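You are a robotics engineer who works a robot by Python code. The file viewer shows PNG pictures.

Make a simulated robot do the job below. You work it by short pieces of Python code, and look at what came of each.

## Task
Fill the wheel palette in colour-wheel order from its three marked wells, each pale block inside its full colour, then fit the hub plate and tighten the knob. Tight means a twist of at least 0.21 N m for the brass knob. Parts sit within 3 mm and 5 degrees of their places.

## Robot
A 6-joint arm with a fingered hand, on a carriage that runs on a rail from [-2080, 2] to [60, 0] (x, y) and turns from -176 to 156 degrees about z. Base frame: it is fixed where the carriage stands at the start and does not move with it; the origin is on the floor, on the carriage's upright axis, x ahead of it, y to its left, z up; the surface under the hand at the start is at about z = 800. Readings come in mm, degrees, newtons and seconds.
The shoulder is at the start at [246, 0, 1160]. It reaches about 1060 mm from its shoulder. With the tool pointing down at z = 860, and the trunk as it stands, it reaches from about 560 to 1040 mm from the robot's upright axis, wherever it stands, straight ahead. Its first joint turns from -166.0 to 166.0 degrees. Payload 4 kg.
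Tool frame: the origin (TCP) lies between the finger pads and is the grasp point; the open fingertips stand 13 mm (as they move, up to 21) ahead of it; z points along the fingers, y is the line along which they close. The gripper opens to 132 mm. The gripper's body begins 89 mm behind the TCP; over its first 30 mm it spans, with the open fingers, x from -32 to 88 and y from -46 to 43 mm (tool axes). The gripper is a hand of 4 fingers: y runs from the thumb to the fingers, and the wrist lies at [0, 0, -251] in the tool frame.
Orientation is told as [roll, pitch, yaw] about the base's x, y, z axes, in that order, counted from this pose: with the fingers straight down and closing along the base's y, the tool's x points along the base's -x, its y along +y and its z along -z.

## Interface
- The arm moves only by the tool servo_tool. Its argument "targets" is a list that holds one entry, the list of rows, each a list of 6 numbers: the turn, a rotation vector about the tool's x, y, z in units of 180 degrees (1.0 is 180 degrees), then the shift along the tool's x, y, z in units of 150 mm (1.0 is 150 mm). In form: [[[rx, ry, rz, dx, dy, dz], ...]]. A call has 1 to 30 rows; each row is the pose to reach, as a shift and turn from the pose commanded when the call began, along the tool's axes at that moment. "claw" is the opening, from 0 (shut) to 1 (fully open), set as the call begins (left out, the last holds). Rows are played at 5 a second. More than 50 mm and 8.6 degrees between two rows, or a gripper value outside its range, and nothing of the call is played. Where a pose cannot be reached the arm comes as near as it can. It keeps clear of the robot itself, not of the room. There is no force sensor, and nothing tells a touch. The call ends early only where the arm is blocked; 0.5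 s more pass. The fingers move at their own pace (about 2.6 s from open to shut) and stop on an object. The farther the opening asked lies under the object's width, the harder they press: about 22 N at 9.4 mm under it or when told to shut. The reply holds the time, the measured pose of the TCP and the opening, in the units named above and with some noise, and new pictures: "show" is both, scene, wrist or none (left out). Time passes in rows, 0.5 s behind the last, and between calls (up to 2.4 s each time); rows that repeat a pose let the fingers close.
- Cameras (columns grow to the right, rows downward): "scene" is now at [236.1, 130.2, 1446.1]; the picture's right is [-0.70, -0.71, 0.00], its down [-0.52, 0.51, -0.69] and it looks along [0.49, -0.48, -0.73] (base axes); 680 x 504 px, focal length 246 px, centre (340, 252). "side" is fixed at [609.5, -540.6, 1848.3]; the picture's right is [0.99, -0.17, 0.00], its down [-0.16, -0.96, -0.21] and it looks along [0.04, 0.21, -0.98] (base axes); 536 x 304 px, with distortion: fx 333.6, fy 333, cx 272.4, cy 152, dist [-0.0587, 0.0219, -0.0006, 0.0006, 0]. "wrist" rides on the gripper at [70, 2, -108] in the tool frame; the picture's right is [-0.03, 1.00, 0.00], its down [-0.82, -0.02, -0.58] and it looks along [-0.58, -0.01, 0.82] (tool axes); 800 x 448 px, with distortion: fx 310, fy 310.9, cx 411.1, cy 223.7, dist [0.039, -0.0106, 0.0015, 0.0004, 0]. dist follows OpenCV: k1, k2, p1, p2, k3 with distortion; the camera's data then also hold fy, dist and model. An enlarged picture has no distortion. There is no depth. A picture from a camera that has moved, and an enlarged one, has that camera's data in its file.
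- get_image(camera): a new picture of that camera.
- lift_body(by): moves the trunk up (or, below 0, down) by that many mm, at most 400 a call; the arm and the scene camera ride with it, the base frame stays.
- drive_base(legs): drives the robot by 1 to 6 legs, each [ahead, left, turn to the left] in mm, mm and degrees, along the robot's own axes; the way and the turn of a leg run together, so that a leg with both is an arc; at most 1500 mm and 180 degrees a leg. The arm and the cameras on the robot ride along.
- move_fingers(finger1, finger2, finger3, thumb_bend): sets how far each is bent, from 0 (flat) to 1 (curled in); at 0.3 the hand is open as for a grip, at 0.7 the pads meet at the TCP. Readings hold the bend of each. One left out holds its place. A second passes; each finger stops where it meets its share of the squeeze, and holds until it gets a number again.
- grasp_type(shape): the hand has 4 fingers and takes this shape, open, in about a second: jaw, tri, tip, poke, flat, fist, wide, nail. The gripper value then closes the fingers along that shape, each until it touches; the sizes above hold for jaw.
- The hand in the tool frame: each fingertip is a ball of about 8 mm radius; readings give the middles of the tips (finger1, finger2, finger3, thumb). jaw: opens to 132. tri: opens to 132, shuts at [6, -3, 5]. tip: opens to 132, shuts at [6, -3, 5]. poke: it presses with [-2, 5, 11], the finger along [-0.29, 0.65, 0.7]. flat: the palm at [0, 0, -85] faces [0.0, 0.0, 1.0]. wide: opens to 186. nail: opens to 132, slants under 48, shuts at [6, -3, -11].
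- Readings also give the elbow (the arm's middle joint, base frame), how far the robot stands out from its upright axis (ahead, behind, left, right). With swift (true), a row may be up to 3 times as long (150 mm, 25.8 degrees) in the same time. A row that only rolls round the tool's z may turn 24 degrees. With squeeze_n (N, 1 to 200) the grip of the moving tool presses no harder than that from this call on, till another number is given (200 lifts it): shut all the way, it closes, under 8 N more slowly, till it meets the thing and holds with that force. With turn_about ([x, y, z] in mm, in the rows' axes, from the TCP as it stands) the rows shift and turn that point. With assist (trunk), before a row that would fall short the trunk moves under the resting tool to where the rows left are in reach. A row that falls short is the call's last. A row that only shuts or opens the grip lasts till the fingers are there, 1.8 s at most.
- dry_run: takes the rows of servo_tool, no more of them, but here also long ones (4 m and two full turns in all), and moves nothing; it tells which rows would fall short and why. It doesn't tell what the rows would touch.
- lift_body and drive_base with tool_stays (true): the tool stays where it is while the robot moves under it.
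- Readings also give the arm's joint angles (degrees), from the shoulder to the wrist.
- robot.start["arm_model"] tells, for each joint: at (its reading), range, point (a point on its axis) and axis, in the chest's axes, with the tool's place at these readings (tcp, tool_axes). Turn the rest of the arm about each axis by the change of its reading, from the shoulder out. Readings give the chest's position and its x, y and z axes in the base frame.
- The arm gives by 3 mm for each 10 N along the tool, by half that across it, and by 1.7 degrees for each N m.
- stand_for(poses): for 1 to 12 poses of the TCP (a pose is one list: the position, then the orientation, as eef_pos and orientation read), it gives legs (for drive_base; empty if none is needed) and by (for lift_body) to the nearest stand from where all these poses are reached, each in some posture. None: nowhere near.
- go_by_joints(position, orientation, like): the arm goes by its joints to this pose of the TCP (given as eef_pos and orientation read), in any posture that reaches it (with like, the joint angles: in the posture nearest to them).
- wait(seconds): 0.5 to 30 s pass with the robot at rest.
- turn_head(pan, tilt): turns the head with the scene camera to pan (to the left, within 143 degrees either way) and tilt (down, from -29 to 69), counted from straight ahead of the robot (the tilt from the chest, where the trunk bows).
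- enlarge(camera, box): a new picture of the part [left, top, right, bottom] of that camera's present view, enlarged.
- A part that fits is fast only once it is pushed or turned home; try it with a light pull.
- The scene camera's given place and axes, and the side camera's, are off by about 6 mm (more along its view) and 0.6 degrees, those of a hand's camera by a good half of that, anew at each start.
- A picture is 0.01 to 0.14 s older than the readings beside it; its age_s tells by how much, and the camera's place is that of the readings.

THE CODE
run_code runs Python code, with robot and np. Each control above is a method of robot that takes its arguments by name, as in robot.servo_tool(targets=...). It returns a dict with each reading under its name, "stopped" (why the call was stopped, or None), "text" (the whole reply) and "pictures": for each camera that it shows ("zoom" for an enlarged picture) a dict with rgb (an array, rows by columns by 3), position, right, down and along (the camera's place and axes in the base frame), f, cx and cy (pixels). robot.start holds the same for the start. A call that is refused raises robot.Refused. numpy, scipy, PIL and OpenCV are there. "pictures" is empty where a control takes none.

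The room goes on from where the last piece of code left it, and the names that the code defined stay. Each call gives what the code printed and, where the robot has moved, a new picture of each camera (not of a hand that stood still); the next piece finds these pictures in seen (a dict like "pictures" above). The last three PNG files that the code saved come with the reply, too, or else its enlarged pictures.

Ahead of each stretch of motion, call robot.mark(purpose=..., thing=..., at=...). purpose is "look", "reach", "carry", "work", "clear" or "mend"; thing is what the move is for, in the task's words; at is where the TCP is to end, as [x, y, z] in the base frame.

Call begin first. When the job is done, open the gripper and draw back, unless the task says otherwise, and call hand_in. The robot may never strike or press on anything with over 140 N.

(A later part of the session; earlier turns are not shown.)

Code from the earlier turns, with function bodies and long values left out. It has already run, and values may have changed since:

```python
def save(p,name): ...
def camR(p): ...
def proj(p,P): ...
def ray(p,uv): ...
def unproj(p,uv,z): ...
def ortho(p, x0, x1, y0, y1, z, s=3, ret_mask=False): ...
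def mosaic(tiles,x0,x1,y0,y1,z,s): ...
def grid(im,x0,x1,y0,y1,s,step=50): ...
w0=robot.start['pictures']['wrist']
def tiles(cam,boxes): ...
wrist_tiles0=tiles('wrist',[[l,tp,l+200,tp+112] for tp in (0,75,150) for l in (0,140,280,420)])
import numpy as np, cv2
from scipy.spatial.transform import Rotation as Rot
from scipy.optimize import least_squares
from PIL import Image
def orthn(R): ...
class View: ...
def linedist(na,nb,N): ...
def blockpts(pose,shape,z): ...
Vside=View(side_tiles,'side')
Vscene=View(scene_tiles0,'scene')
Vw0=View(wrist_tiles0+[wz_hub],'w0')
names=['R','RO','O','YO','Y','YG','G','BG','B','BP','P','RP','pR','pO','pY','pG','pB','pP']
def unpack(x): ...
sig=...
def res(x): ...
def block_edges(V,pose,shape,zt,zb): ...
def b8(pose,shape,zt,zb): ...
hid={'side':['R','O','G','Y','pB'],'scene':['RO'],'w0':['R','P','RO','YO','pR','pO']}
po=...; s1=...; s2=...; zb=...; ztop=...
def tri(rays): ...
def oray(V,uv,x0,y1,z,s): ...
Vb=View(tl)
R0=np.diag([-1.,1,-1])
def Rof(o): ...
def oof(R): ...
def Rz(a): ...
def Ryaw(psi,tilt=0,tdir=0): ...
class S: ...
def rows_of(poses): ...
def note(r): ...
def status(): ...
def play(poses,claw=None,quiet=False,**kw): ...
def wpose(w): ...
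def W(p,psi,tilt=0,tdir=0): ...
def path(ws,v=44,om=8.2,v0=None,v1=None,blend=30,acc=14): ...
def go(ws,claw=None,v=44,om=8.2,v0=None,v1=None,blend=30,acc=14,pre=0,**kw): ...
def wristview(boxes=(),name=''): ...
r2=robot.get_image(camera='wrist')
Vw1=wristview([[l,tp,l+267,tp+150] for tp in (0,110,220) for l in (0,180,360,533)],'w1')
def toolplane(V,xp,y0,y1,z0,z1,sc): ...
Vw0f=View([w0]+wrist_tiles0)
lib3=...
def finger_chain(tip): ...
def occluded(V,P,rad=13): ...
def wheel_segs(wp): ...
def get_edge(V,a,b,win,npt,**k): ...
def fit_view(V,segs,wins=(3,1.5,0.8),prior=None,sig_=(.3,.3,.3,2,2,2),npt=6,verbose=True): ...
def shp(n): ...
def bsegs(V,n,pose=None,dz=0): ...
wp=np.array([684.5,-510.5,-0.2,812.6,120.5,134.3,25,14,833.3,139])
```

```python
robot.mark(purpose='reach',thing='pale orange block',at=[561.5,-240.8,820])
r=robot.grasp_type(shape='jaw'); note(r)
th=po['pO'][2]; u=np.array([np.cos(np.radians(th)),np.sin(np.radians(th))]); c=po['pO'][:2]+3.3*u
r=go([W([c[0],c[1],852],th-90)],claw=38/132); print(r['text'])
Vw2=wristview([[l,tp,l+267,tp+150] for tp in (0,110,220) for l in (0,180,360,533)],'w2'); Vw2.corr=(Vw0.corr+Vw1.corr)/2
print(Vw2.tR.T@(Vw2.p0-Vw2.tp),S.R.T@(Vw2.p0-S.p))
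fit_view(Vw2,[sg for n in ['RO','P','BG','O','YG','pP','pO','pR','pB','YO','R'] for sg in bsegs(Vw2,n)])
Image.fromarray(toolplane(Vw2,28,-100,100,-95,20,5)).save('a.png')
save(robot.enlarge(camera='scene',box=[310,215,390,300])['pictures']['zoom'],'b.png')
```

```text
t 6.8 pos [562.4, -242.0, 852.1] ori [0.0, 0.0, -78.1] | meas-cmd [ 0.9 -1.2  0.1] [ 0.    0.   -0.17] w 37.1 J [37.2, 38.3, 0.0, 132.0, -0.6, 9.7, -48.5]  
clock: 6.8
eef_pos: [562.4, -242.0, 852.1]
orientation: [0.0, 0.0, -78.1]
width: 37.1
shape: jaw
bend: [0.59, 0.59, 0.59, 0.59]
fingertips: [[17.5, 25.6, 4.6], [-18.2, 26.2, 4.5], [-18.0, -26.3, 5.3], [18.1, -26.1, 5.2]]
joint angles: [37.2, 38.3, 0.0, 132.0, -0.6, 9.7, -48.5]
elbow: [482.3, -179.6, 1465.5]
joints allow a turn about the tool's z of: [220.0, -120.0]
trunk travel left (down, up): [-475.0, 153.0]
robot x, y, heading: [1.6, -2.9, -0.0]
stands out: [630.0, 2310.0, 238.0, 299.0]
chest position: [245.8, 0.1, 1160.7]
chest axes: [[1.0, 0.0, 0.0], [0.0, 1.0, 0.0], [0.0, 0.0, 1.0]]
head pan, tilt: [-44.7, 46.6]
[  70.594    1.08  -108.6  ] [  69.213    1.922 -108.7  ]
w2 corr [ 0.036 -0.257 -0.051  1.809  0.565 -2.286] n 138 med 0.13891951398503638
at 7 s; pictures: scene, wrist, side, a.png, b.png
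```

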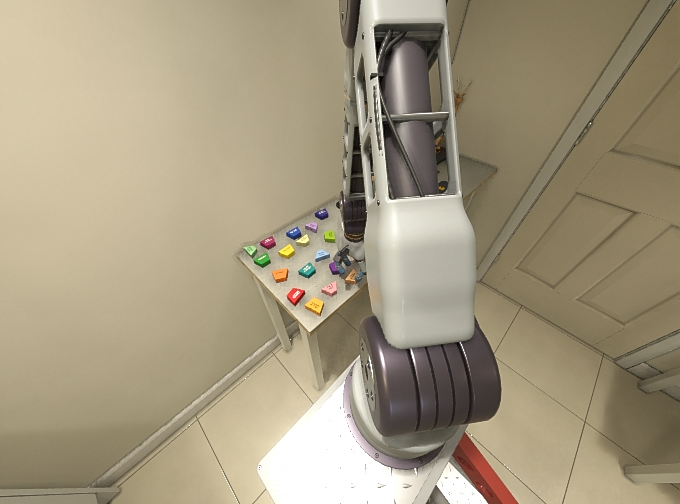

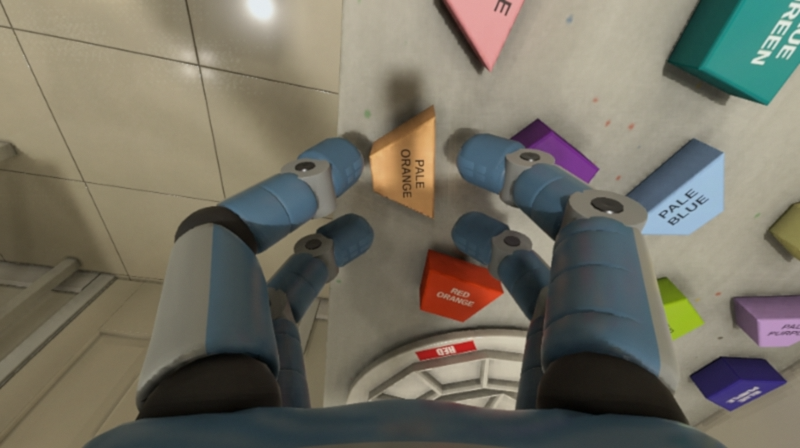

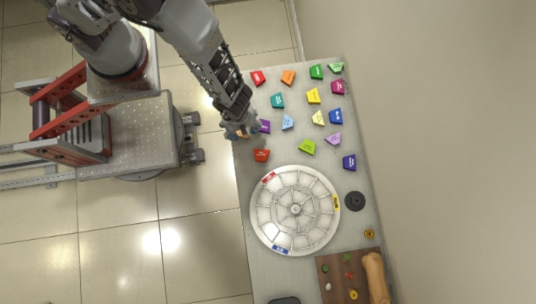

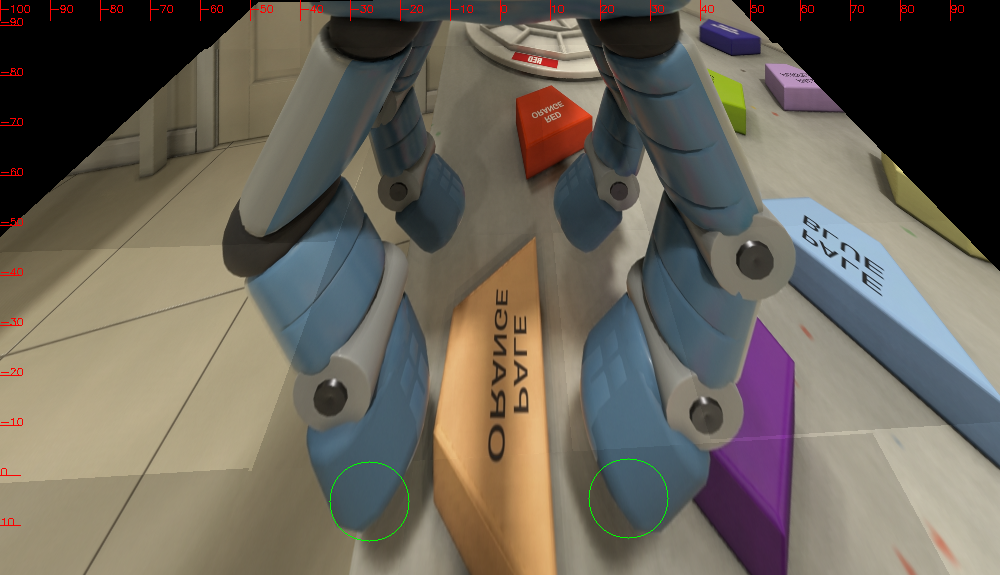

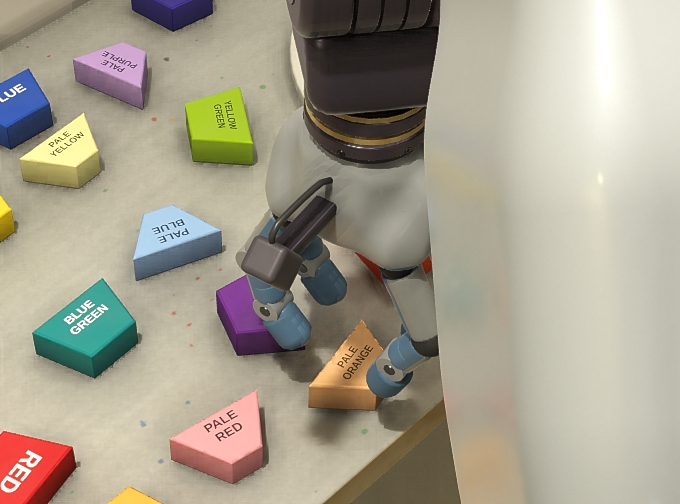

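```python
from scipy.sparse import lil_matrix
mount=np.array([-0.1,-0.18,-0.07,0.8,0.6,-1.0])
Vside.vis=[n for n in names if n not in hid['side']]; Vscene.vis=[n for n in names if n not in hid['scene']]
Vw0.vis=[n for n in names if n not in hid['w0']]; Vw1.vis=list(names); Vw2.vis=list(names)
Vside.wheel=Vw0.wheel=Vw1.wheel=Vw2.wheel=True; Vscene.wheel=False
def collect(V,win=0.9):
    V.obs=[]
    for n in V.vis:
        P=b8(po[n],shp(n),ztop,zb)
        for i,j in block_edges(V,po[n],shp(n),ztop,zb):
            e=get_edge(V,P[i],P[j],win,5)
            if e is not None: V.obs+=[(names.index(n)*8+i,names.index(n)*8+j,*q,e[1]) for q in e[0]]
    if V.wheel:
        for k,(a,b) in enumerate(wheel_segs(wp)):
            e=get_edge(V,a,b,win,6 if k<9 else 1)
            if e is not None: V.obs+=[(144+2*k,144+2*k+1,*q,e[1]) for q in e[0]]
    V.obs=np.array(V.obs)
def BA(wviews,nfev=12):
    global po,s1,s2,ztop,zb,wp,mount
    views=[Vside,Vscene]+wviews; nv=len(views)
    x0=np.r_[np.ravel([V.corr for V in views]),mount,ztop,zb,s1,s2,wp,np.ravel([po[n] for n in names])]; o=6*nv
    wp0=wp.copy()
    def f(x):
        m=x[o:o+6]; zt,z0=x[o+6:o+8]; a=x[o+8:o+11]; b=x[o+11:o+14]; w=x[o+14:o+24]; pp=x[o+24:].reshape(-1,3)
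        P=np.vstack([b8(pp[i],b if n[0]=='p' else a,zt,z0) for i,n in enumerate(names)]+[wheel_segs(w).reshape(-1,3)])
        r=[]; pr=[x[0:6]/sig['side']/1.3,x[6:12]/sig['scene']/1.3,m/[.25,.25,.25,2,2,3],(w-wp0)/3,[(z0-800)/1.5]]
        for k,V in enumerate(views):
            c=x[6*k:6*k+6]; q=V.norm(P,c); ob=V.obs
            sg=0.25+ob[:,4]/2500
            e=linedist(q[ob[:,0].astype(int)],q[ob[:,1].astype(int)],ob[:,2:4])*ob[:,4]/sg
            r.append(np.sign(e)*np.sqrt(np.log1p(e*e))*0.6)
            if k>=2: pr.append((c-m)/[.08,.08,.08,.7,.7,.7])
        return np.concatenate(r+pr)
    s=least_squares(f,x0,max_nfev=nfev); x=s.x
    for k,V in enumerate(views): V.corr=x[6*k:6*k+6].copy()
    mount=x[o:o+6].copy(); ztop,zb=x[o+6:o+8]; s1=x[o+8:o+11]; s2=x[o+11:o+14]; wp=x[o+14:o+24].copy(); po={n:x[o+24+3*i:o+27+3*i].copy() for i,n in enumerate(names)}
    sd=np.sqrt(np.diag(np.linalg.inv(s.jac.T@s.jac)))
    print('mount',mount,'sd',sd[o:o+6]); print('z',ztop,zb,s1,s2); print('wheel',wp,'sd',sd[o+14:o+18])
    for V in views: print(V.name,V.corr-(mount if V in wviews else 0),len(V.obs))
WV=[Vw0,Vw1,Vw2]
for it in range(2):
    for V in [Vside,Vscene]+WV: collect(V)
    BA(WV)
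print({n:po[n].round(1).tolist() for n in names})
```

```text
mount [-0.061 -0.139 -0.091 -0.291 -0.324 -1.202] sd [0.074 0.113 0.14  0.732 0.909 1.149]
z 819.6496391931951 799.5962451434331 [54.383 34.014 37.794] [55.788 19.16  31.694]
wheel [ 682.839 -511.158   -0.09   810.976  120.5    134.765   24.848   13.891  832.836  139.   ] sd [1.178 1.262 0.181 1.171]
side [-0.158 -0.174 -0.431  0.01   1.621  1.297] 418
scene [ -0.129   0.051   0.007  -5.883  -7.082 -12.954] 491
w0 [ 0.004  0.01   0.     0.12  -0.721  0.015] 331
w1 [-0.017  0.019 -0.036 -0.119  0.552  0.32 ] 253
w2 [ 0.006 -0.042  0.026 -0.037  0.13  -0.4  ] 154
mount [-0.068 -0.151 -0.063 -0.362 -0.543 -1.148] sd [0.071 0.112 0.14  0.725 0.907 1.147]
z 819.4341274482784 799.3505053081967 [54.39  34.021 37.802] [55.784 19.17  31.702]
wheel [ 682.585 -511.345   -0.113  810.507  120.5    134.823   24.865   13.922  832.55   139.   ] sd [1.177 1.261 0.178 1.132]
side [-0.152 -0.177 -0.402 -0.109  1.879  1.063] 418
scene [ -0.13    0.069   0.029  -6.018  -6.899 -13.132] 491
w0 [ 0.003  0.01   0.002  0.125 -0.726 -0.021] 340
w1 [-0.013  0.019 -0.037 -0.112  0.516  0.306] 267
w2 [ 0.003 -0.045  0.028 -0.057  0.144 -0.348] 150
{'R': [637.0, -63.7, -164.9], 'RO': [606.1, -328.3, 77.3], 'O': [733.9, -78.0, -29.5], 'YO': [565.2, -86.2, 105.2], 'Y': [804.1, -159.7, 3.9], 'YG': [757.9, -322.6, -125.2], 'G': [831.2, -74.5, -1.2], 'BG': [684.7, -155.9, 3.6], 'B': [864.7, -238.4, -2.6], 'BP': [877.5, -395.3, -8.0], 'P': [628.3, -232.2, -113.5], 'RP': [891.3, -138.1, -3.4], 'pR': [573.4, -159.3, -9.6], 'pO': [556.3, -241.9, 12.1], 'pY': [803.9, -237.7, 4.7], 'pG': [901.8, -70.7, 88.9], 'pB': [708.6, -235.8, 159.9], 'pP': [845.2, -315.4, 103.8]}
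at 7 s; pictures: none, as the robot has not moved
```

```python
Mp=np.array([70.2,1.6,-108.4]); MR=orthn(np.mean([V.R0@V.tR for V in WV],0))  # given mount: cam axes in tool frame
def mount_true():
    return Rot.from_rotvec(np.radians(mount[:3])).as_matrix().T@MR, Mp+MR.T@mount[3:]
def toolpose(V):
    R,p=V.pose(); Rm,pm=mount_true(); Rt=R.T@Rm
    return p-Rt@pm,Rt
for V in WV:
    p,Rt=toolpose(V); print(V.name,p,oof(Rt),'reading',V.tp,'cmd',getattr(V,'w',None))
class TV(View):
    "the same pictures, placed in the tool frame"
    def __init__(s,V):
        s.tiles=V.tiles; s.ims=V.ims; s.name=V.name+'T'; s.R0,s.p0=mount_true(); s.corr=np.zeros(6); s.tips=V.tips; s.tp=np.zeros(3); s.tR=np.eye(3)
Image.fromarray(np.vstack([toolplane(TV(Vw2),28,-70,70,-60,20,7),toolplane(TV(Vw2),-8,-70,70,-60,20,7)])).save('a.png')
```

```text
w0 [ 713.693 -224.715 1055.795] [-0.087  0.004  0.091] reading [ 713.7 -223.9 1054.8] cmd None
w1 [ 640.034 -300.506  915.295] [ -0.003   0.043 -10.017] reading [ 640.5 -299.8  913.4] cmd [ 640. -300.  915.  -10.    0.    0.]
w2 [ 561.776 -241.939  852.856] [ -0.026  -0.154 -78.078] reading [ 562.4 -242.   852.1] cmd [ 561.491 -240.785  852.     -77.932    0.       0.   ]
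at 7 s; pictures: a.png
```

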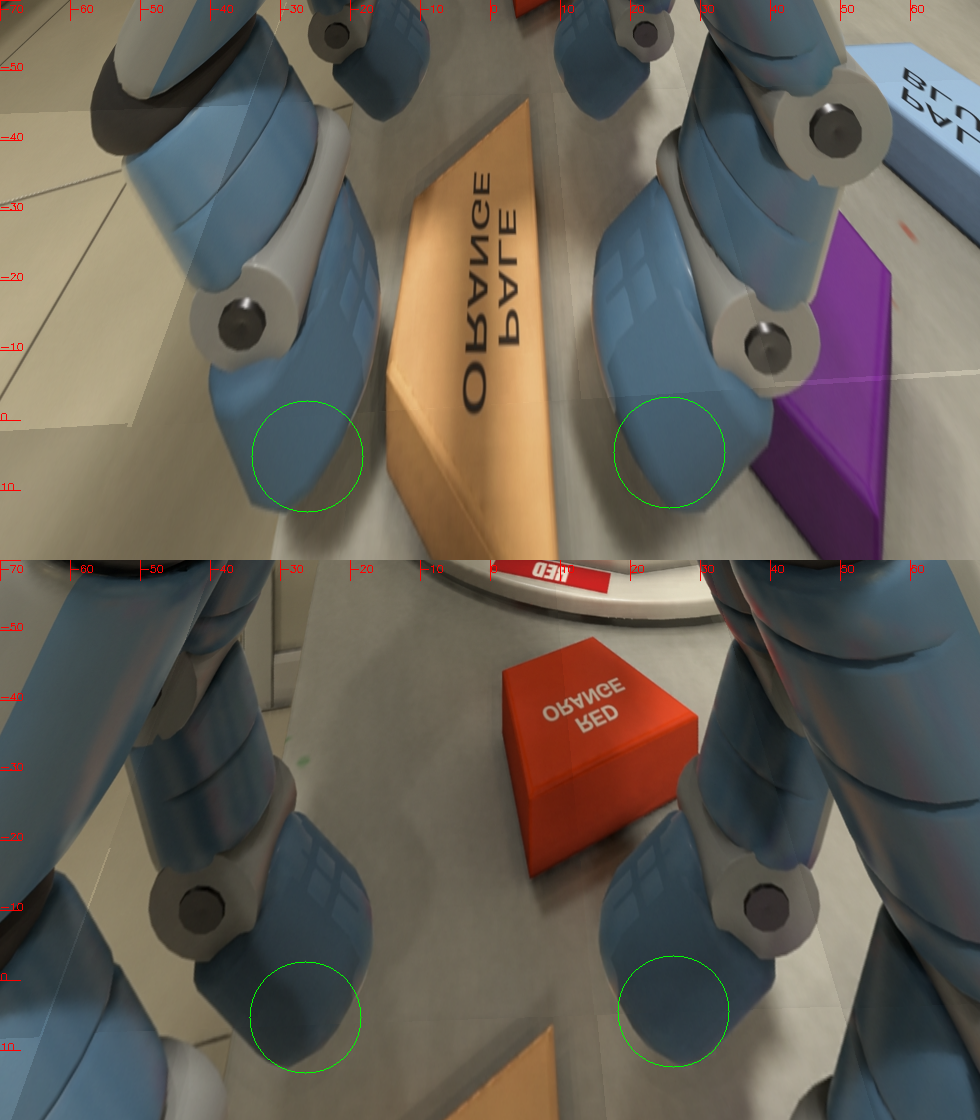

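```python
mount[3]=0.3
bias=np.array([0.1,-0.8,0.6])
def dirv(a): return np.array([np.cos(np.radians(a)),np.sin(np.radians(a)),0])
def hold(n): return play([wpose(S.w)]*n,quiet=True)
th=po['pO'][2]; c=np.r_[po['pO'][:2],ztop-4.5+5]+3.3*dirv(th)
r=go([W(c-bias,th-90)],v=20)
r=play([wpose(S.w)],claw=0,squeeze_n=8); print(r['fingertips'],r['bend'])
Vg=wristview([[300,90,540,225]],'g'); save(Vg.tiles[0],'a.png')
```

```text
t 8.0 pos [558.5, -239.6, 819.6] ori [0.0, 0.0, -78.1] | meas-cmd [-0.9  0.8  0.3] [ 0.    0.   -0.22] w 38.0 J [37.3, 43.1, 0.0, 131.4, -1.0, 5.4, -48.3]  
t 9.3 pos [558.4, -239.4, 819.9] ori [0.0, 0.0, -78.0] | meas-cmd [-1.   1.   0.6] [ 0.    0.   -0.12] w 14.3 J [37.3, 43.1, 0.0, 131.5, -1.0, 5.4, -48.3]  
[[17.8, 21.1, 5.9], [-18.3, 20.1, 5.3], [-18.1, -19.5, 5.2], [18.8, -12.5, 6.0]] [0.62, 0.62, 0.63, 0.68]
at 9 s; pictures: scene, wrist, side, a.png
```

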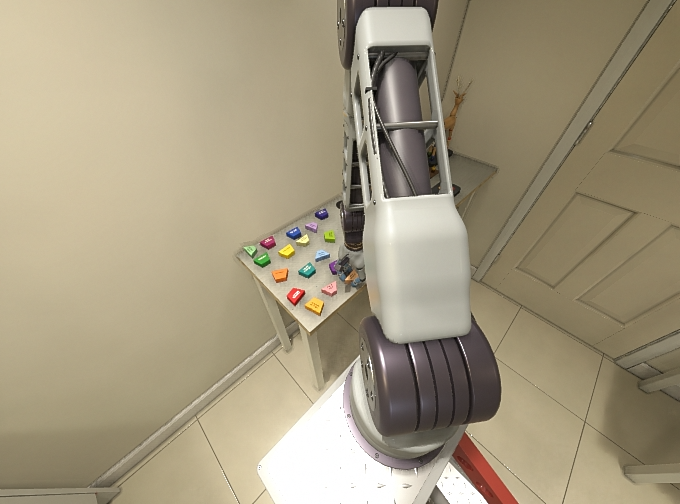

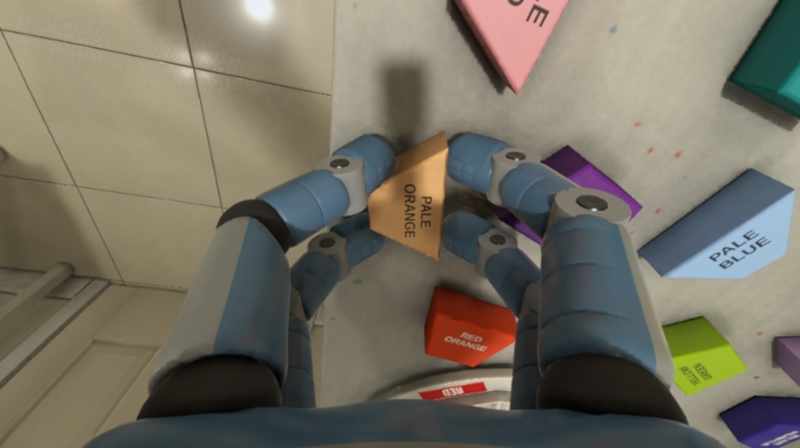

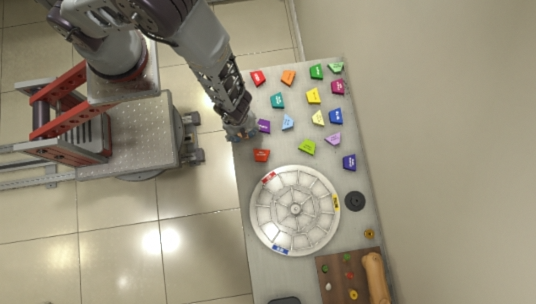

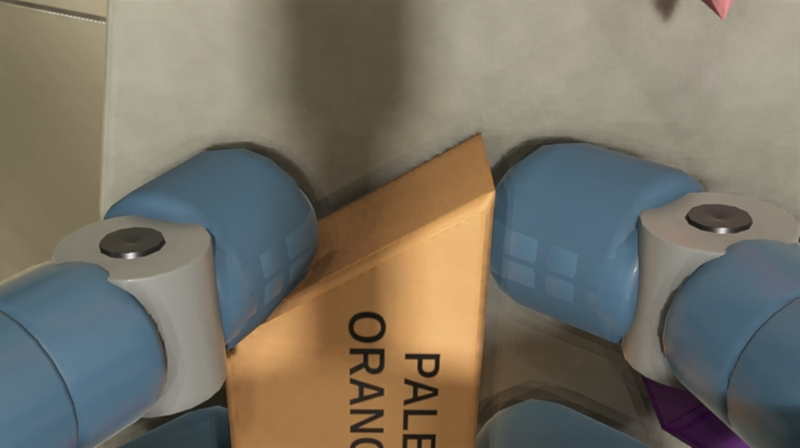

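```python
lib4 = r'''
def local8(n):
    H=20.0; return b8((0,0,0),shp(n),0,-H)   # origin: middle of the top face, x toward the long side
def vis_edges(V,P):
    c=V.pose()[1]; cen=P.mean(0); E=[(i,(i+1)%4) for i in range(4)]; vis=[]
    for i in range(4):
        j=(i+1)%4; nr=np.cross(P[j]-P[i],P[4+i]-P[i]); nr/=np.linalg.norm(nr); m=(P[i]+P[j])/2
        if nr@(m-cen)<0: nr=-nr
        v=(c-m)/np.linalg.norm(c-m); vis.append(nr@v)
        if nr@v>0.15: E.append((4+i,4+j))
    for i in range(4):
        if max(vis[i],vis[i-1])>0.15 and abs(vis[i])>0.1 and abs(vis[i-1])>0.1: E.append((i,4+i))
    return E
def fit_block(V,n,p0,R0_,wins=(3,2,1,0.6),sg=(4,4,2,3,3,6),rad=9.0,verbose=True,extra=None):
    Lp=local8(n); x=np.zeros(6)
    pts=lambda x: Lp@(Rot.from_rotvec(np.radians(x[3:])).as_matrix()@R0_).T+p0+x[:3]
    for win in wins:
        P=pts(x); I=[];Jx=[];N=[];D=[]
        for i,j in vis_edges(V,P):
            t,Nn,dep=V.edge(P[i],P[j],win=win,npt=int(max(4,np.linalg.norm(P[i]-P[j])/2.5)),margin=0.08,thr=4)
            if len(t)==0: continue
            m=~occluded2(V,P[i]+(P[j]-P[i])*t[:,None],rad)
            for q in Nn[m]: I.append(i);Jx.append(j);N.append(q);D.append(dep)
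        I,Jx,N,D=map(np.array,(I,Jx,N,D)); s0=0.15*win+0.08
        def f(x):
            q=V.norm(pts(x)); e=linedist(q[I],q[Jx],N)*D/s0
            return np.r_[np.sign(e)*np.sqrt(np.log1p(e*e))*0.7,x/sg]
        s=least_squares(f,x); x=s.x
    q=V.norm(pts(x)); e=np.abs(linedist(q[I],q[Jx],N)*D)
    R=Rot.from_rotvec(np.radians(x[3:])).as_matrix()@R0_
    if verbose: print(n,'fit d',x.round(2),'sd',np.sqrt(np.diag(np.linalg.inv(s.jac.T@s.jac))).round(2),'inl',int((e<0.3).sum()),'/',len(e))
    return p0+x[:3],R
def occluded2(V,P,rad):
    if not hasattr(V,'tips'): return np.zeros(len(P),bool)
    c=V.pose()[1]; d=P-c; Ls=np.linalg.norm(d,axis=1); d=d/Ls[:,None]; out=np.zeros(len(P),bool)
    for t in V.tips:
        ch=finger_chain(t)@V.tR.T+V.tp
        pts=np.vstack([np.linspace(ch[i],ch[i+1],7) for i in range(3)])-c
        al=d@pts.T; dist=np.sqrt(np.maximum((pts**2).sum(1)[None]-al**2,0))
        out|=((dist<rad+1.5)&(al<Ls[:,None]-1)).any(1)
    return out
def overlay(V,segsets,tile=0):
    t=V.tiles[tile]; im=np.ascontiguousarray(t['rgb'].copy())
    for segs,col in segsets:
        for a,b in segs:
            if V.depth(a)<10 or V.depth(b)<10: continue
            u,v=V.pix(t,V.norm(np.array([a,b])))
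            if np.abs(np.r_[u,v]).max()>5000: continue
            cv2.line(im,(int(u[0]*16),int(v[0]*16)),(int(u[1]*16),int(v[1]*16)),col,1,cv2.LINE_AA,4)
    return im
def psegs(V,n,p,R):
    P=local8(n)@R.T+p; return [(P[i],P[j]) for i,j in vis_edges(V,P)]
'''
open('lib4.py','w').write(lib4); exec(lib4)
Vg=wristview([[270,120,550,277]],'g'); T=TV(Vg)
pb=S.R.T@(np.r_[po['pO'][:2],ztop]-S.p-bias); Rb=S.R.T@Rz(po['pO'][2]); print(pb)
pb2,Rb2=fit_block(T,'pO',pb,Rb,wins=(4,3,2,1,0.6)); print(pb2)
Image.fromarray(overlay(T,[(psegs(T,'pO',pb2,Rb2),(0,255,0))])).save('a.png')
print((np.array(S.r['fingertips'])-pb2)@Rb2)
```

```text
[-0.  -3.3  0.5]
pO fit d [-0.02  0.55  0.9  -0.03 -0.62  2.23] sd [0.17 0.07 0.32 0.62 0.46 0.25] inl 55 / 61
[-0.016 -2.748  1.401]
[[ 23.134  18.777  -4.314]
 [ 23.538 -17.339  -4.104]
 [-16.04  -18.679  -3.989]
 [-10.479  18.471  -4.392]]
at 9 s; pictures: a.png
```

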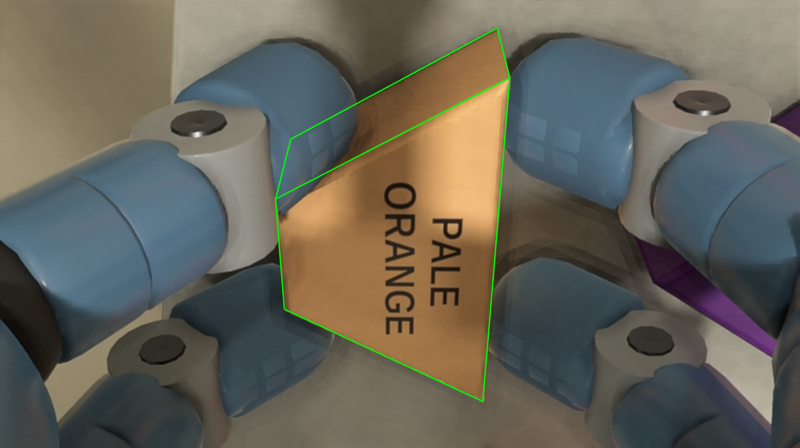

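```python
lib5 = r'''
ANG={'Y':0,'YO':30,'O':60,'RO':90,'R':120,'RP':150,'P':180,'BP':210,'B':240,'BG':270,'G':300,'YG':330,'pY':0,'pO':60,'pR':120,'pP':180,'pB':240,'pG':300}
RC={'p':39.6,'o':96.3}
def seat(n):
    a=ANG[n]+wp[2]; r=RC['p' if n[0]=='p' else 'o']
    return np.r_[wp[:2],zfl+20]+r*dirv(a),Rz(a)
def toW(p,R,near):
    z=-R[:,2]; ax=np.cross([0,0,1],z); s_=np.linalg.norm(ax); rv=ax/s_*np.arctan2(s_,z[2]) if s_>1e-9 else np.zeros(3)
    Y=Rot.from_rotvec(-rv).as_matrix()@R@R0; psi=np.degrees(np.arctan2(Y[1,0],Y[0,0])); psi=near+(psi-near+180)%360-180
    return np.r_[p,psi,np.degrees(rv[:2])]
def tool_for(pw,Rw,pb,Rb,near):
    R=Rw@Rb.T; return toW(pw-R@pb,R,near)
def up(w,dz): w=np.array(w,float); w[2]+=dz; return w
def atz(w,z): w=np.array(w,float); w[2]=z; return w
def cmdw(w): w=np.array(w,float); w[:3]-=bias; return w
def well_segs(n,off,z):
    p,R=seat(n); L,S_,D=shp(n); al=np.arctan((L-S_)/2/D)
    sh=(L+2*off*(1/np.cos(al)+np.tan(al)),S_+2*off*(1/np.cos(al)-np.tan(al)),D+2*off)
    P=blockpts((p[0],p[1],ANG[n]+wp[2]),sh,z); return [(P[i],P[(i+1)%4]) for i in range(4)]
'''
open('lib5.py','w').write(lib5); exec(lib5)
zfl=ztop-20+12
pw,Rw=seat('pO'); wt=tool_for(pw,Rw,pb2,Rb2,-30); wt[4:]=0; print(wt)
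robot.mark(purpose='carry',thing='pale orange block',at=wt[:3].round(1).tolist())
r=go([atz(S.w,885),atz(cmdw(wt),885),up(cmdw(wt),22)],blend=25); print(r['fingertips'])
on_table=[n for n in names if n!='pO']
BOX=[[270,120,550,277]]+[[l,tp,l+267,tp+150] for tp in (0,110,220) for l in (0,180,360,533)]
Vw3=wristview(BOX,'w3'); Vw3.corr=mount.copy()
T=TV(Vw3); pb3,Rb3=fit_block(T,'pO',pb2,Rb2); print(pb3)
```

```text
[ 703.737 -474.66   832.834  -27.886    0.       0.   ]
t 12.2 pos [702.3, -474.1, 854.9] ori [-0.1, -0.2, -27.9] | meas-cmd [-1.3 -0.2  0.7] [-0.18 -0.13 -0.01] w 12.5 J [46.1, 56.9, 0.0, 81.0, -0.1, 42.0, -108.0]  
[[17.9, 20.3, 4.8], [-17.5, 17.4, 5.3], [-18.0, -19.6, 5.8], [18.4, -8.0, 5.2]]
pO fit d [-2.01 -0.08 -0.43  0.07  0.21  2.08] sd [0.21 0.08 0.36 0.68 0.47 0.25] inl 54 / 55
[-2.026 -2.826  0.969]
at 12 s; pictures: scene, wrist, side, 100_zoom.png, 101_zoom.png, 102_zoom.png
```

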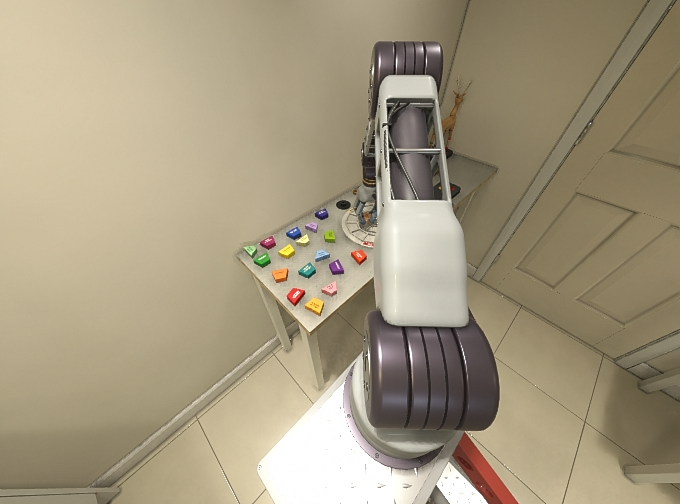

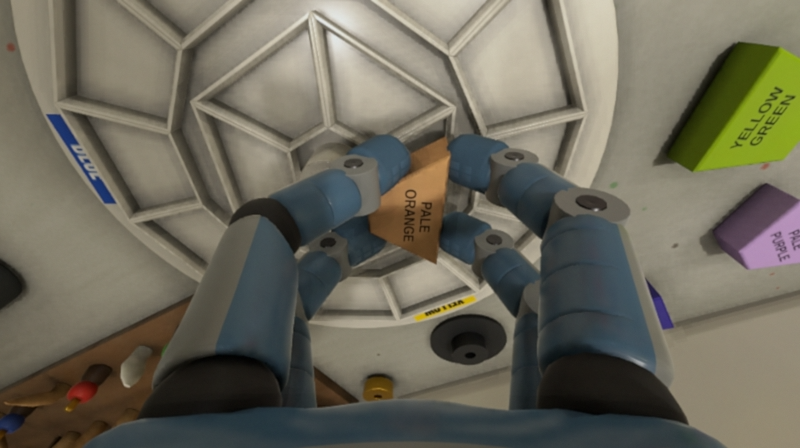

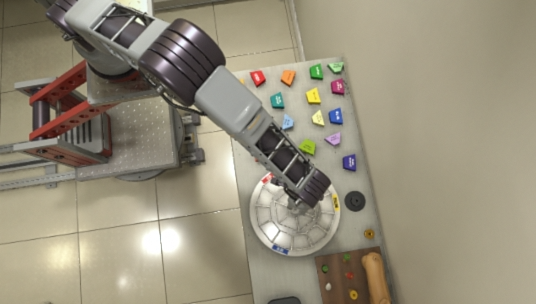

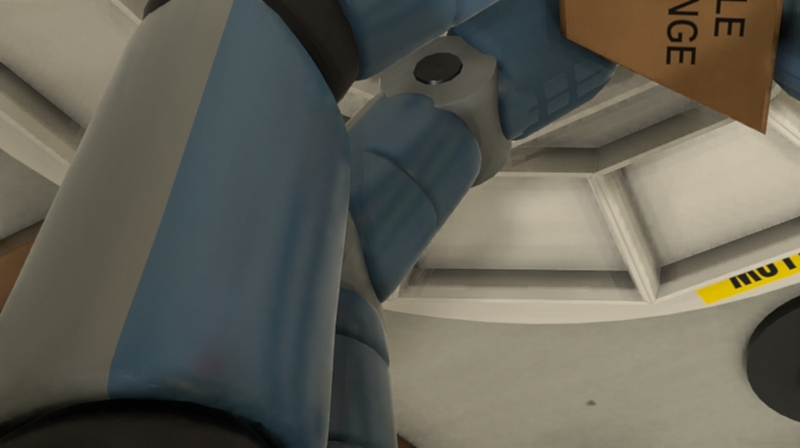

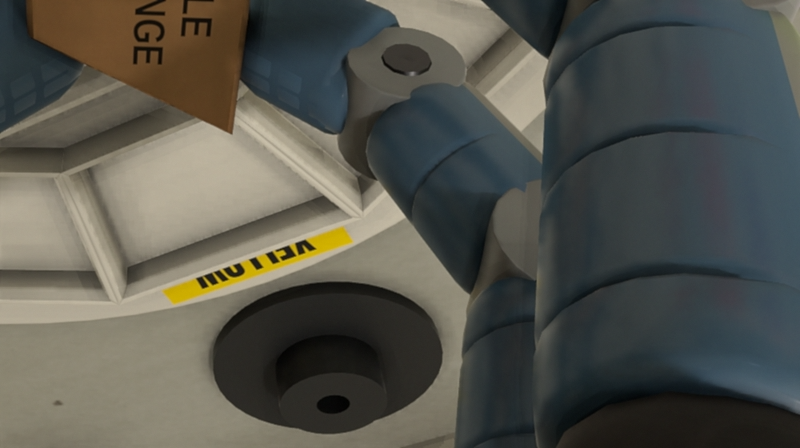

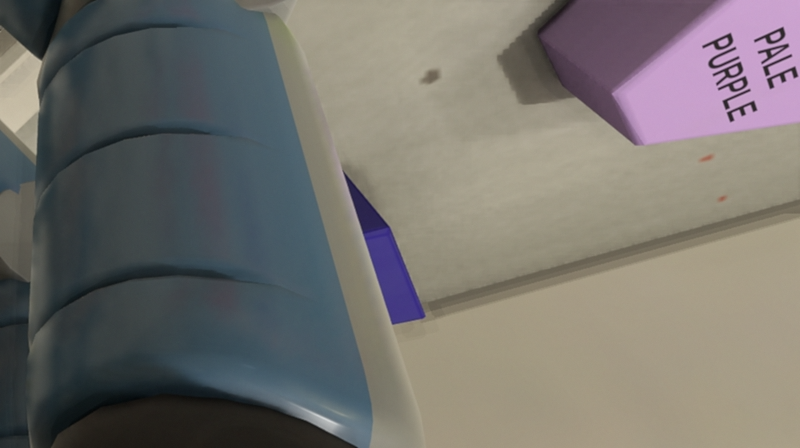

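```python
Vw3.vis=['YG','pP']; Vw3.wheel=False
segs=[sg for n in Vw3.vis for sg in bsegs(Vw3,n)]+[tuple(x) for x in wheel_segs(wp)[[1,7]]]
fit_view(Vw3,segs,wins=(2.5,1.5,0.8),sig_=(.15,.15,.15,1,1,1))
zr=zfl+6.6
im=Vw3.ortho(560,760,-590,-390,zr,5.5)
Vw3.draw(im,[s_ for n in names for s_ in well_segs(n,3.3,zr)],560,-390,zr,5.5)
Vw3.draw(im,wheel_segs(wp),560,-390,zr,5.5,(0,255,0))
Image.fromarray(im).save('a.png')
save(robot.enlarge(camera='wrist',box=[180,5,380,117])['pictures']['zoom'],'b.png')
```

```text
w3 corr [-0.081 -0.289 -0.173  0.075 -1.017 -2.817] n 59 med 0.060972842074864565
at 12 s; pictures: a.png, b.png
```

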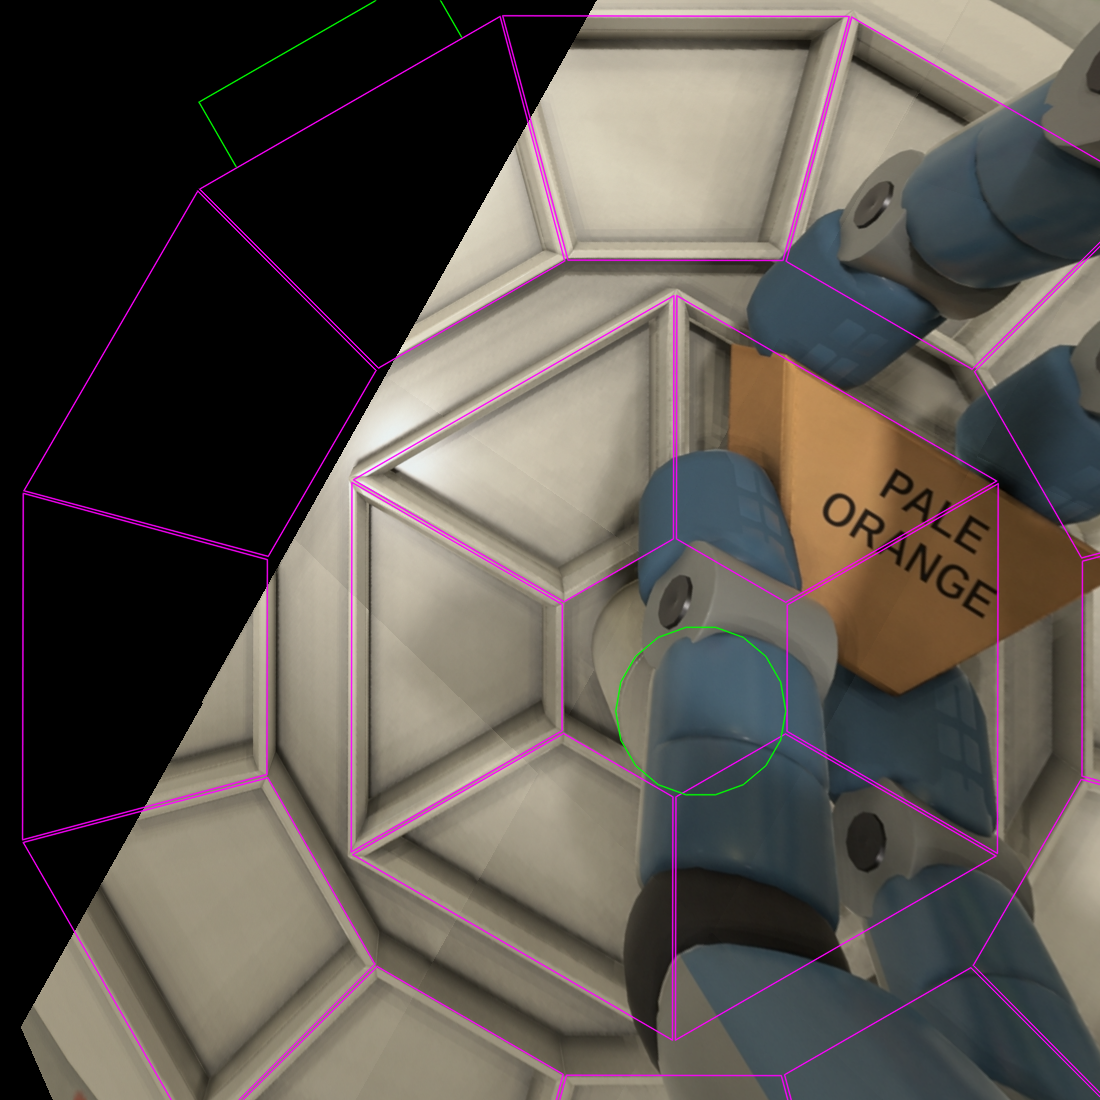

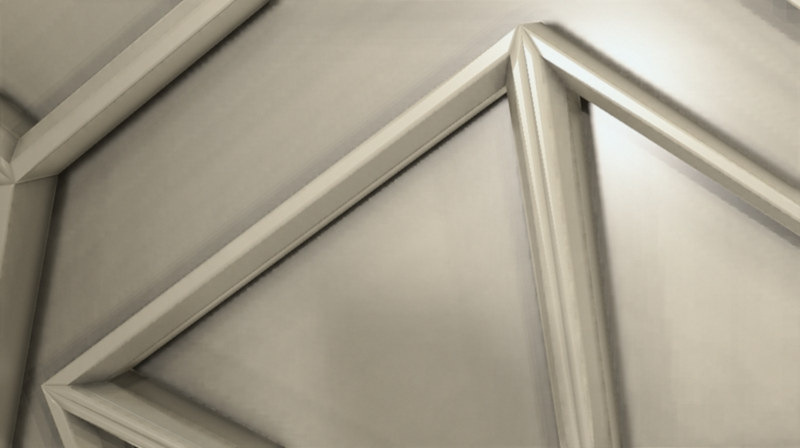

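```python
lib6 = r'''
def finger_chain(tip):
    tip=np.array(tip,float); sg=np.sign(tip[1]) if abs(tip[1])>1 else 1; y=abs(tip[1]); thumb=(tip[0]>0 and sg<0)
    a=np.radians(np.interp(y,[8,20,26,45,74],[36,29,25,13,-12] if thumb else [54,47,43,25,-14]))
    dj=tip+21.5*np.array([0,sg*np.sin(a),-np.cos(a)])
    mj=np.array([tip[0],sg*np.interp(y,[8,26,45,74],[44,48,52,55] if thumb else [45,50.5,54,56]),np.interp(y,[8,26,74],[-40,-42,-48])])
    return np.array([tip,dj,mj,[tip[0],sg*25,-88]])
def tips_of(w): y=w/2+8; return np.array([[18,y,5],[-18,y,5],[-18,-y,5],[18,-y,5.]])
def d_prism(P,poly,zt):
    d=np.full(len(P),1e9); inside=np.ones(len(P),bool); cen=poly.mean(0)
    for i in range(len(poly)):
        a,b=poly[i],poly[(i+1)%len(poly)]; e=b-a; t=np.clip((P[:,:2]-a)@e/(e@e),0,1)
        d=np.minimum(d,np.linalg.norm(P[:,:2]-a-t[:,None]*e,axis=1)); nr=np.array([e[1],-e[0]]); nr*=np.sign(nr@(a-cen)); inside&=(P[:,:2]-a)@nr<0
    d=np.where(inside,-d,d); dz=P[:,2]-zt
    return np.where((d<0)&(dz<0),np.maximum(d,dz),np.hypot(np.maximum(d,0),np.maximum(dz,0)))
def d_cyl(P,c,r,zt):
    d=np.linalg.norm(P[:,:2]-c,axis=1)-r; dz=P[:,2]-zt
    return np.where((d<0)&(dz<0),np.maximum(d,dz),np.hypot(np.maximum(d,0),np.maximum(dz,0)))
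def d_seg(P,a,b):
    e=b-a; t=np.clip((P-a)@e/(e@e),0,1); return np.linalg.norm(P-a-t[:,None]*e,axis=1)
WALL=938
def clear(w,tips,table,placed,lim=6):
    p,R=wpose(w); tips=tips_of(tips) if np.isscalar(tips) else tips
    P=np.vstack([np.vstack([np.linspace(c[i],c[i+1],12) for i in range(3)]) for c in map(finger_chain,tips)])@R.T+p
    out={}
    for n in table: out[n]=d_prism(P,blockpts(po[n],shp(n),0)[:,:2],ztop).min()-8
    for n in placed:
        q,_=seat(n); out['w'+n]=d_prism(P,blockpts((q[0],q[1],ANG[n]+wp[2]),shp(n),0)[:,:2],q[2]).min()-8
    out['boss']=d_cyl(P,wp[:2],14,zfl+21).min()-8; out['stud']=d_cyl(P,wp[:2],4,zfl+49.5).min()-8
    if np.linalg.norm(p[:2]-wp[:2])<170: out['rim']=min(d_seg(P,a,b).min() for n in names for a,b in well_segs(n,3.3,zfl+6.6))-8
    out['table']=P[:,2].min()-8-zb; out['wall']=WALL-P[:,0].max()-9
    B=np.array([[x,y,z] for x in(-35,35) for y in(-46,46) for z in(-89,-138)]+[[88,y,z] for y in(-15,18) for z in(-92,-130)]+[[-68,y,z] for y in(-22,22) for z in(-135,-185)]+[[55*np.cos(t),55*np.sin(t),z] for t in np.arange(0,6.28,.5) for z in(-200,-300)])@R.T+p
    out['wallbody']=WALL-B[:,0].max()
    return {k:round(float(v),1) for k,v in out.items() if v<lim}
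'''
open('lib6.py','w').write(lib6); exec(lib6)
placed=[]
pv,Rv=toolpose(Vw3); wv=toW(pv,Rv,S.w[3]); print('vision-cmd',wv-S.w)
wt=tool_for(pw,Rw,pb3,Rb3,-30); print(wt); wt[4:]=0
for dz in (0,1,2):
    print(dz,clear(up(wt,dz),Vw3.tips,on_table,placed),clear(up(wt,dz),28,on_table,placed),clear(up(wt,dz),31,on_table,placed))
print((tips_of(30)-pb3)@Rb3)
```

```text
vision-cmd [-1.814 -1.84   0.762  0.062 -0.203  0.014]
[ 701.864 -473.667  832.421  -25.804    0.235    0.336]
0 {'boss': 1.4, 'rim': 1.0} {'boss': 0.9, 'stud': 5.2, 'rim': 2.2} {'boss': 0.4, 'stud': 5.1, 'rim': 2.3}
1 {'boss': 1.9, 'rim': 1.9} {'boss': 1.4, 'stud': 5.3, 'rim': 3.1} {'boss': 0.8, 'stud': 5.2, 'rim': 3.2}
2 {'boss': 2.4, 'rim': 2.9} {'boss': 1.9, 'stud': 5.4, 'rim': 4.0} {'boss': 1.3, 'stud': 5.3, 'rim': 4.1}
[[ 24.251  21.938  -3.86 ]
 [ 26.956 -13.959  -4.114]
 [-18.914 -17.415  -4.166]
 [-21.619  18.482  -3.912]]
at 12 s; pictures: none, as the robot has not moved
```

```python
off=wv-S.w; off[4:]=0
wc=wt-off
r=go([up(wc,10),up(wc,1.0)],v=12,v0=6,v1=3,blend=5); print(r['fingertips'])
Vw4=wristview(BOX,'w4'); Vw4.corr=mount.copy()
fit_view(Vw4,[sg for n in ['YG','pP'] for sg in bsegs(Vw4,n)]+[tuple(x) for x in wheel_segs(wp)[[1,7]]],wins=(2.5,1.5,0.8),sig_=(.15,.15,.15,1,1,1))
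pb4,Rb4=fit_block(TV(Vw4),'pO',pb3,Rb3); pv,Rv=toolpose(Vw4); print('vision-cmd',toW(pv,Rv,S.w[3])-S.w)
print('block-seat',Rw.T@(pv+Rv@pb4-pw),np.degrees(Rot.from_matrix(Rw.T@Rv@Rb4).as_rotvec()))
def showwells(V,name,n=None,half=70,sc=6):
    c=seat(n)[0] if n else np.r_[wp[:2],0]; zr=zfl+6.6
    im=V.ortho(c[0]-half,c[0]+half,c[1]-half,c[1]+half,zr,sc)
    V.draw(im,[s_ for m in names for s_ in well_segs(m,3.5,zr)],c[0]-half,c[1]+half,zr,sc); Image.fromarray(im).save(name)
showwells(Vw4,'a.png','pO')
```

```text
t 13.2 pos [704.8, -472.5, 832.8] ori [-0.2, -0.2, -26.1] | meas-cmd [ 1.1 -0.7  0.1] [-0.27 -0.09 -0.23] w 12.6 J [45.9, 58.7, 0.0, 81.0, -0.1, 40.1, -109.7]  
[[17.9, 20.3, 4.8], [-17.5, 17.4, 5.3], [-18.0, -19.6, 5.8], [18.4, -8.0, 5.2]]
w4 corr [-0.047 -0.155 -0.194 -0.619 -1.039 -0.98 ] n 52 med 0.0618166363111219
pO fit d [ 0.37 -0.1  -0.61 -0.22  0.86  0.01] sd [0.35 0.1  0.58 0.9  0.65 0.23] inl 48 / 52
vision-cmd [-1.309 -1.534  2.13  -0.041 -0.252 -0.063]
block-seat [0.39  0.076 3.015] [ 0.284  0.063 -0.118]
at 13 s; pictures: scene, wrist, side, a.png
```

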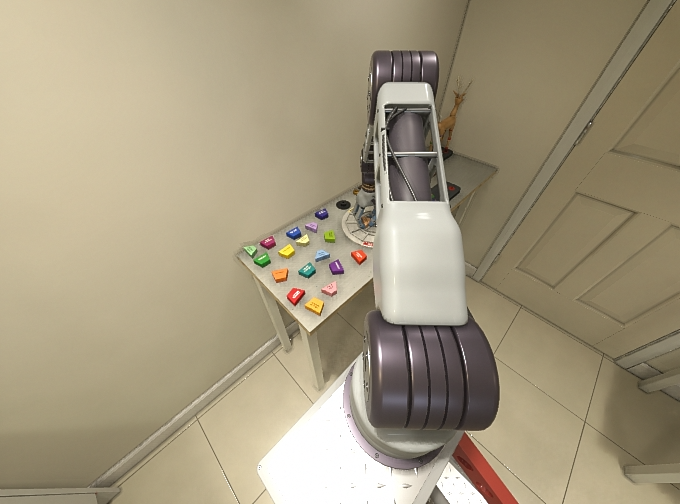

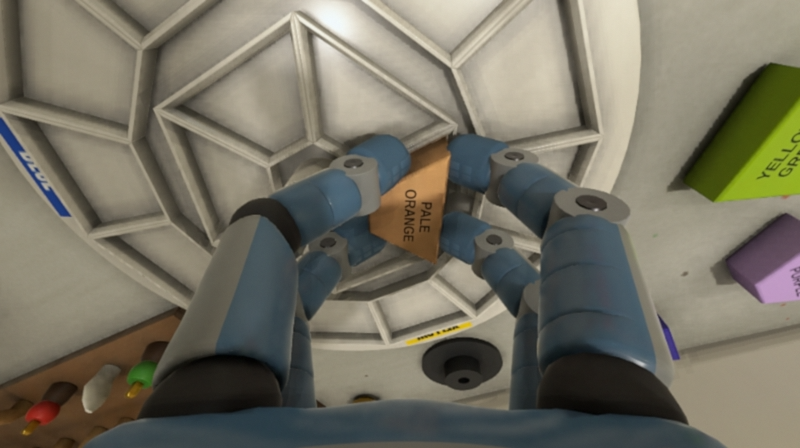

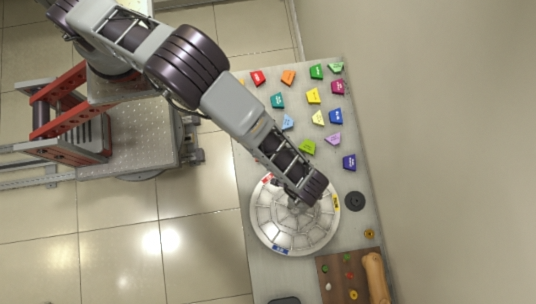

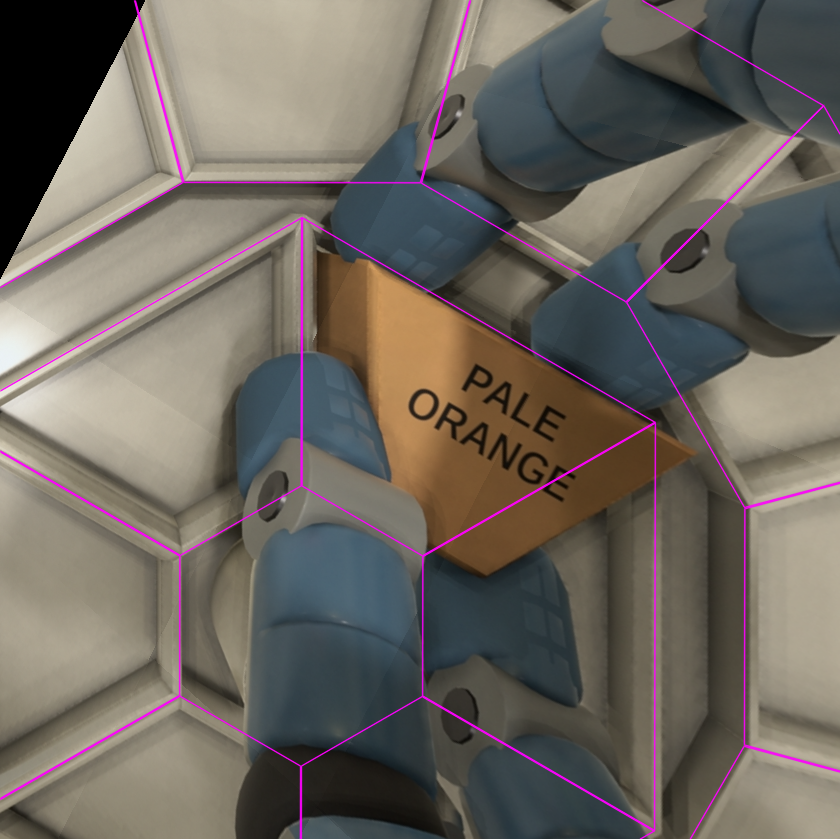

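```python
Vb.corr=Vscene.corr; Vw0f.corr=Vw0.corr
rows=[]
for V,y0,y1 in ((Vb,100,200),(Vw0f,600,900)):
    im=V.ortho(890,1030,y0,y1,0,6); prof=im.mean(0,keepdims=True).astype(np.uint8); rows.append(grid(np.repeat(prof,120,0),890,1030,0,1,6,10))
Image.fromarray(np.vstack(rows)).save('a.png'); print(Vb.pose()[1],Vw0f.pose()[1])
src=lib6.replace("[[-68,y,z] for y in(-22,22) for z in(-135,-185)]","[[-57,y,z] for y in(-10,10) for z in(-106,-140)]").replace("55*np.cos(t),55*np.sin(t)","50*np.cos(t),50*np.sin(t)"); lib6=src; exec(lib6)
placed=['pO']
def pick_w(n,psi,h=4.5,tilt=0,tdir=180,du=None):
    th=po[n][2]; du=(3.3 if n[0]=='p' else 0) if du is None else du
    c=np.r_[po[n][:2],ztop-h]+du*dirv(th); w=W(c,psi,tilt,tdir); p,R=wpose(w); w[:3]=c-R@[0,0,5]; return w
for tilt in (8,10,12):
    w=pick_w('pG',po['pG'][2]-90,3.2+18*np.sin(np.radians(tilt)),tilt)
    print(tilt,w,[clear(w,o,on_table,placed) for o in (34,37)])
```

```text
[ 237.487  137.298 1460.382] [ 642.384 -223.394 1164.822]
8 [901.184 -67.422 818.68   -1.083  -0.     -8.   ] [{'RP': 4.9, 'pG': 2.1, 'table': 3.8, 'wallbody': -5.1}, {'RP': 4.2, 'pG': 3.0, 'table': 3.8, 'wallbody': -5.1}]
10 [901.011 -67.422 818.032  -1.083  -0.    -10.   ] [{'RP': 4.7, 'pG': 2.0, 'table': 2.6, 'wallbody': -0.9}, {'RP': 4.0, 'pG': 3.0, 'table': 2.5, 'wallbody': -0.9}]
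12 [900.84  -67.422 817.382  -1.083  -0.    -12.   ] [{'RP': 4.4, 'pG': 1.9, 'table': 1.3, 'wallbody': 3.3}, {'RP': 3.7, 'pG': 2.9, 'table': 1.3, 'wallbody': 3.3}]
at 13 s; pictures: a.png
```

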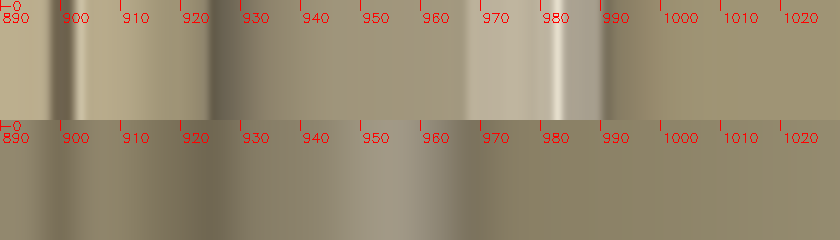

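```python
WALL=935
robot.mark(purpose='clear',thing='pale orange block',at=atz(S.w,885)[:3].round(1).tolist())
r=go([atz(S.w,884)],claw=31/132,pre=4,v0=6,v1=20)
tilt=13; wg=pick_w('pG',po['pG'][2]-90,2.6+18*np.sin(np.radians(tilt)),tilt); print(clear(wg,35,on_table,placed))
robot.mark(purpose='reach',thing='pale green block',at=wg[:3].round(1).tolist())
bias=np.array([-0.5,-1.0,0.8])
wh=cmdw(up(wg,28)); wh[0]-=8
r=go([up(wh,30),wh],claw=35/132,v0=20)
Vw5=wristview(BOX,'w5'); Vw5.corr=mount.copy()
def look_table(V,skip=(),wins=(3,1.5,0.8)):
    segs=[sg for n in on_table if n not in skip for sg in bsegs(V,n)]
    fit_view(V,segs,wins=wins,sig_=(.15,.15,.15,1.2,1.2,1.2))
    pv,Rv=toolpose(V); V.off=toW(pv,Rv,S.w[3])-S.w; print('vision-cmd',V.off); return segs
segs=look_table(Vw5)
Image.fromarray(overlay(Vw5,[(segs,(0,255,255))],-1)).save('a.png')
save(robot.enlarge(camera='side',box=[250,165,339,215])['pictures']['zoom'],'b.png')
save(robot.enlarge(camera='scene',box=[215,150,330,280])['pictures']['zoom'],'c.png')
```

```text
t 15.8 pos [703.3, -472.6, 882.6] ori [-0.2, -0.2, -26.1] | meas-cmd [-0.4 -0.8 -1.4] [-0.27 -0.09 -0.23] w 30.2 J [45.9, 54.0, 0.0, 81.9, -0.1, 43.9, -109.7]  
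{'RP': 4.4, 'pG': 2.2, 'table': 1.3, 'wallbody': 2.4}
t 19.0 pos [892.9, -67.0, 844.0] ori [0.2, -13.0, -1.3] | meas-cmd [-0.4 -0.6 -0.9] [-0.05 -0.   -0.2 ] w 33.8 J [6.4, 52.5, 0.0, 95.4, 4.0, 19.3, -98.7]  
w5 corr [-0.025 -0.438 -0.354  0.447 -0.623 -2.243] n 83 med 0.13852854761435032
vision-cmd [-1.747 -1.493  0.333 -0.133 -0.405  0.04 ]
at 19 s; pictures: scene, wrist, side, a.png, b.png, c.png
```

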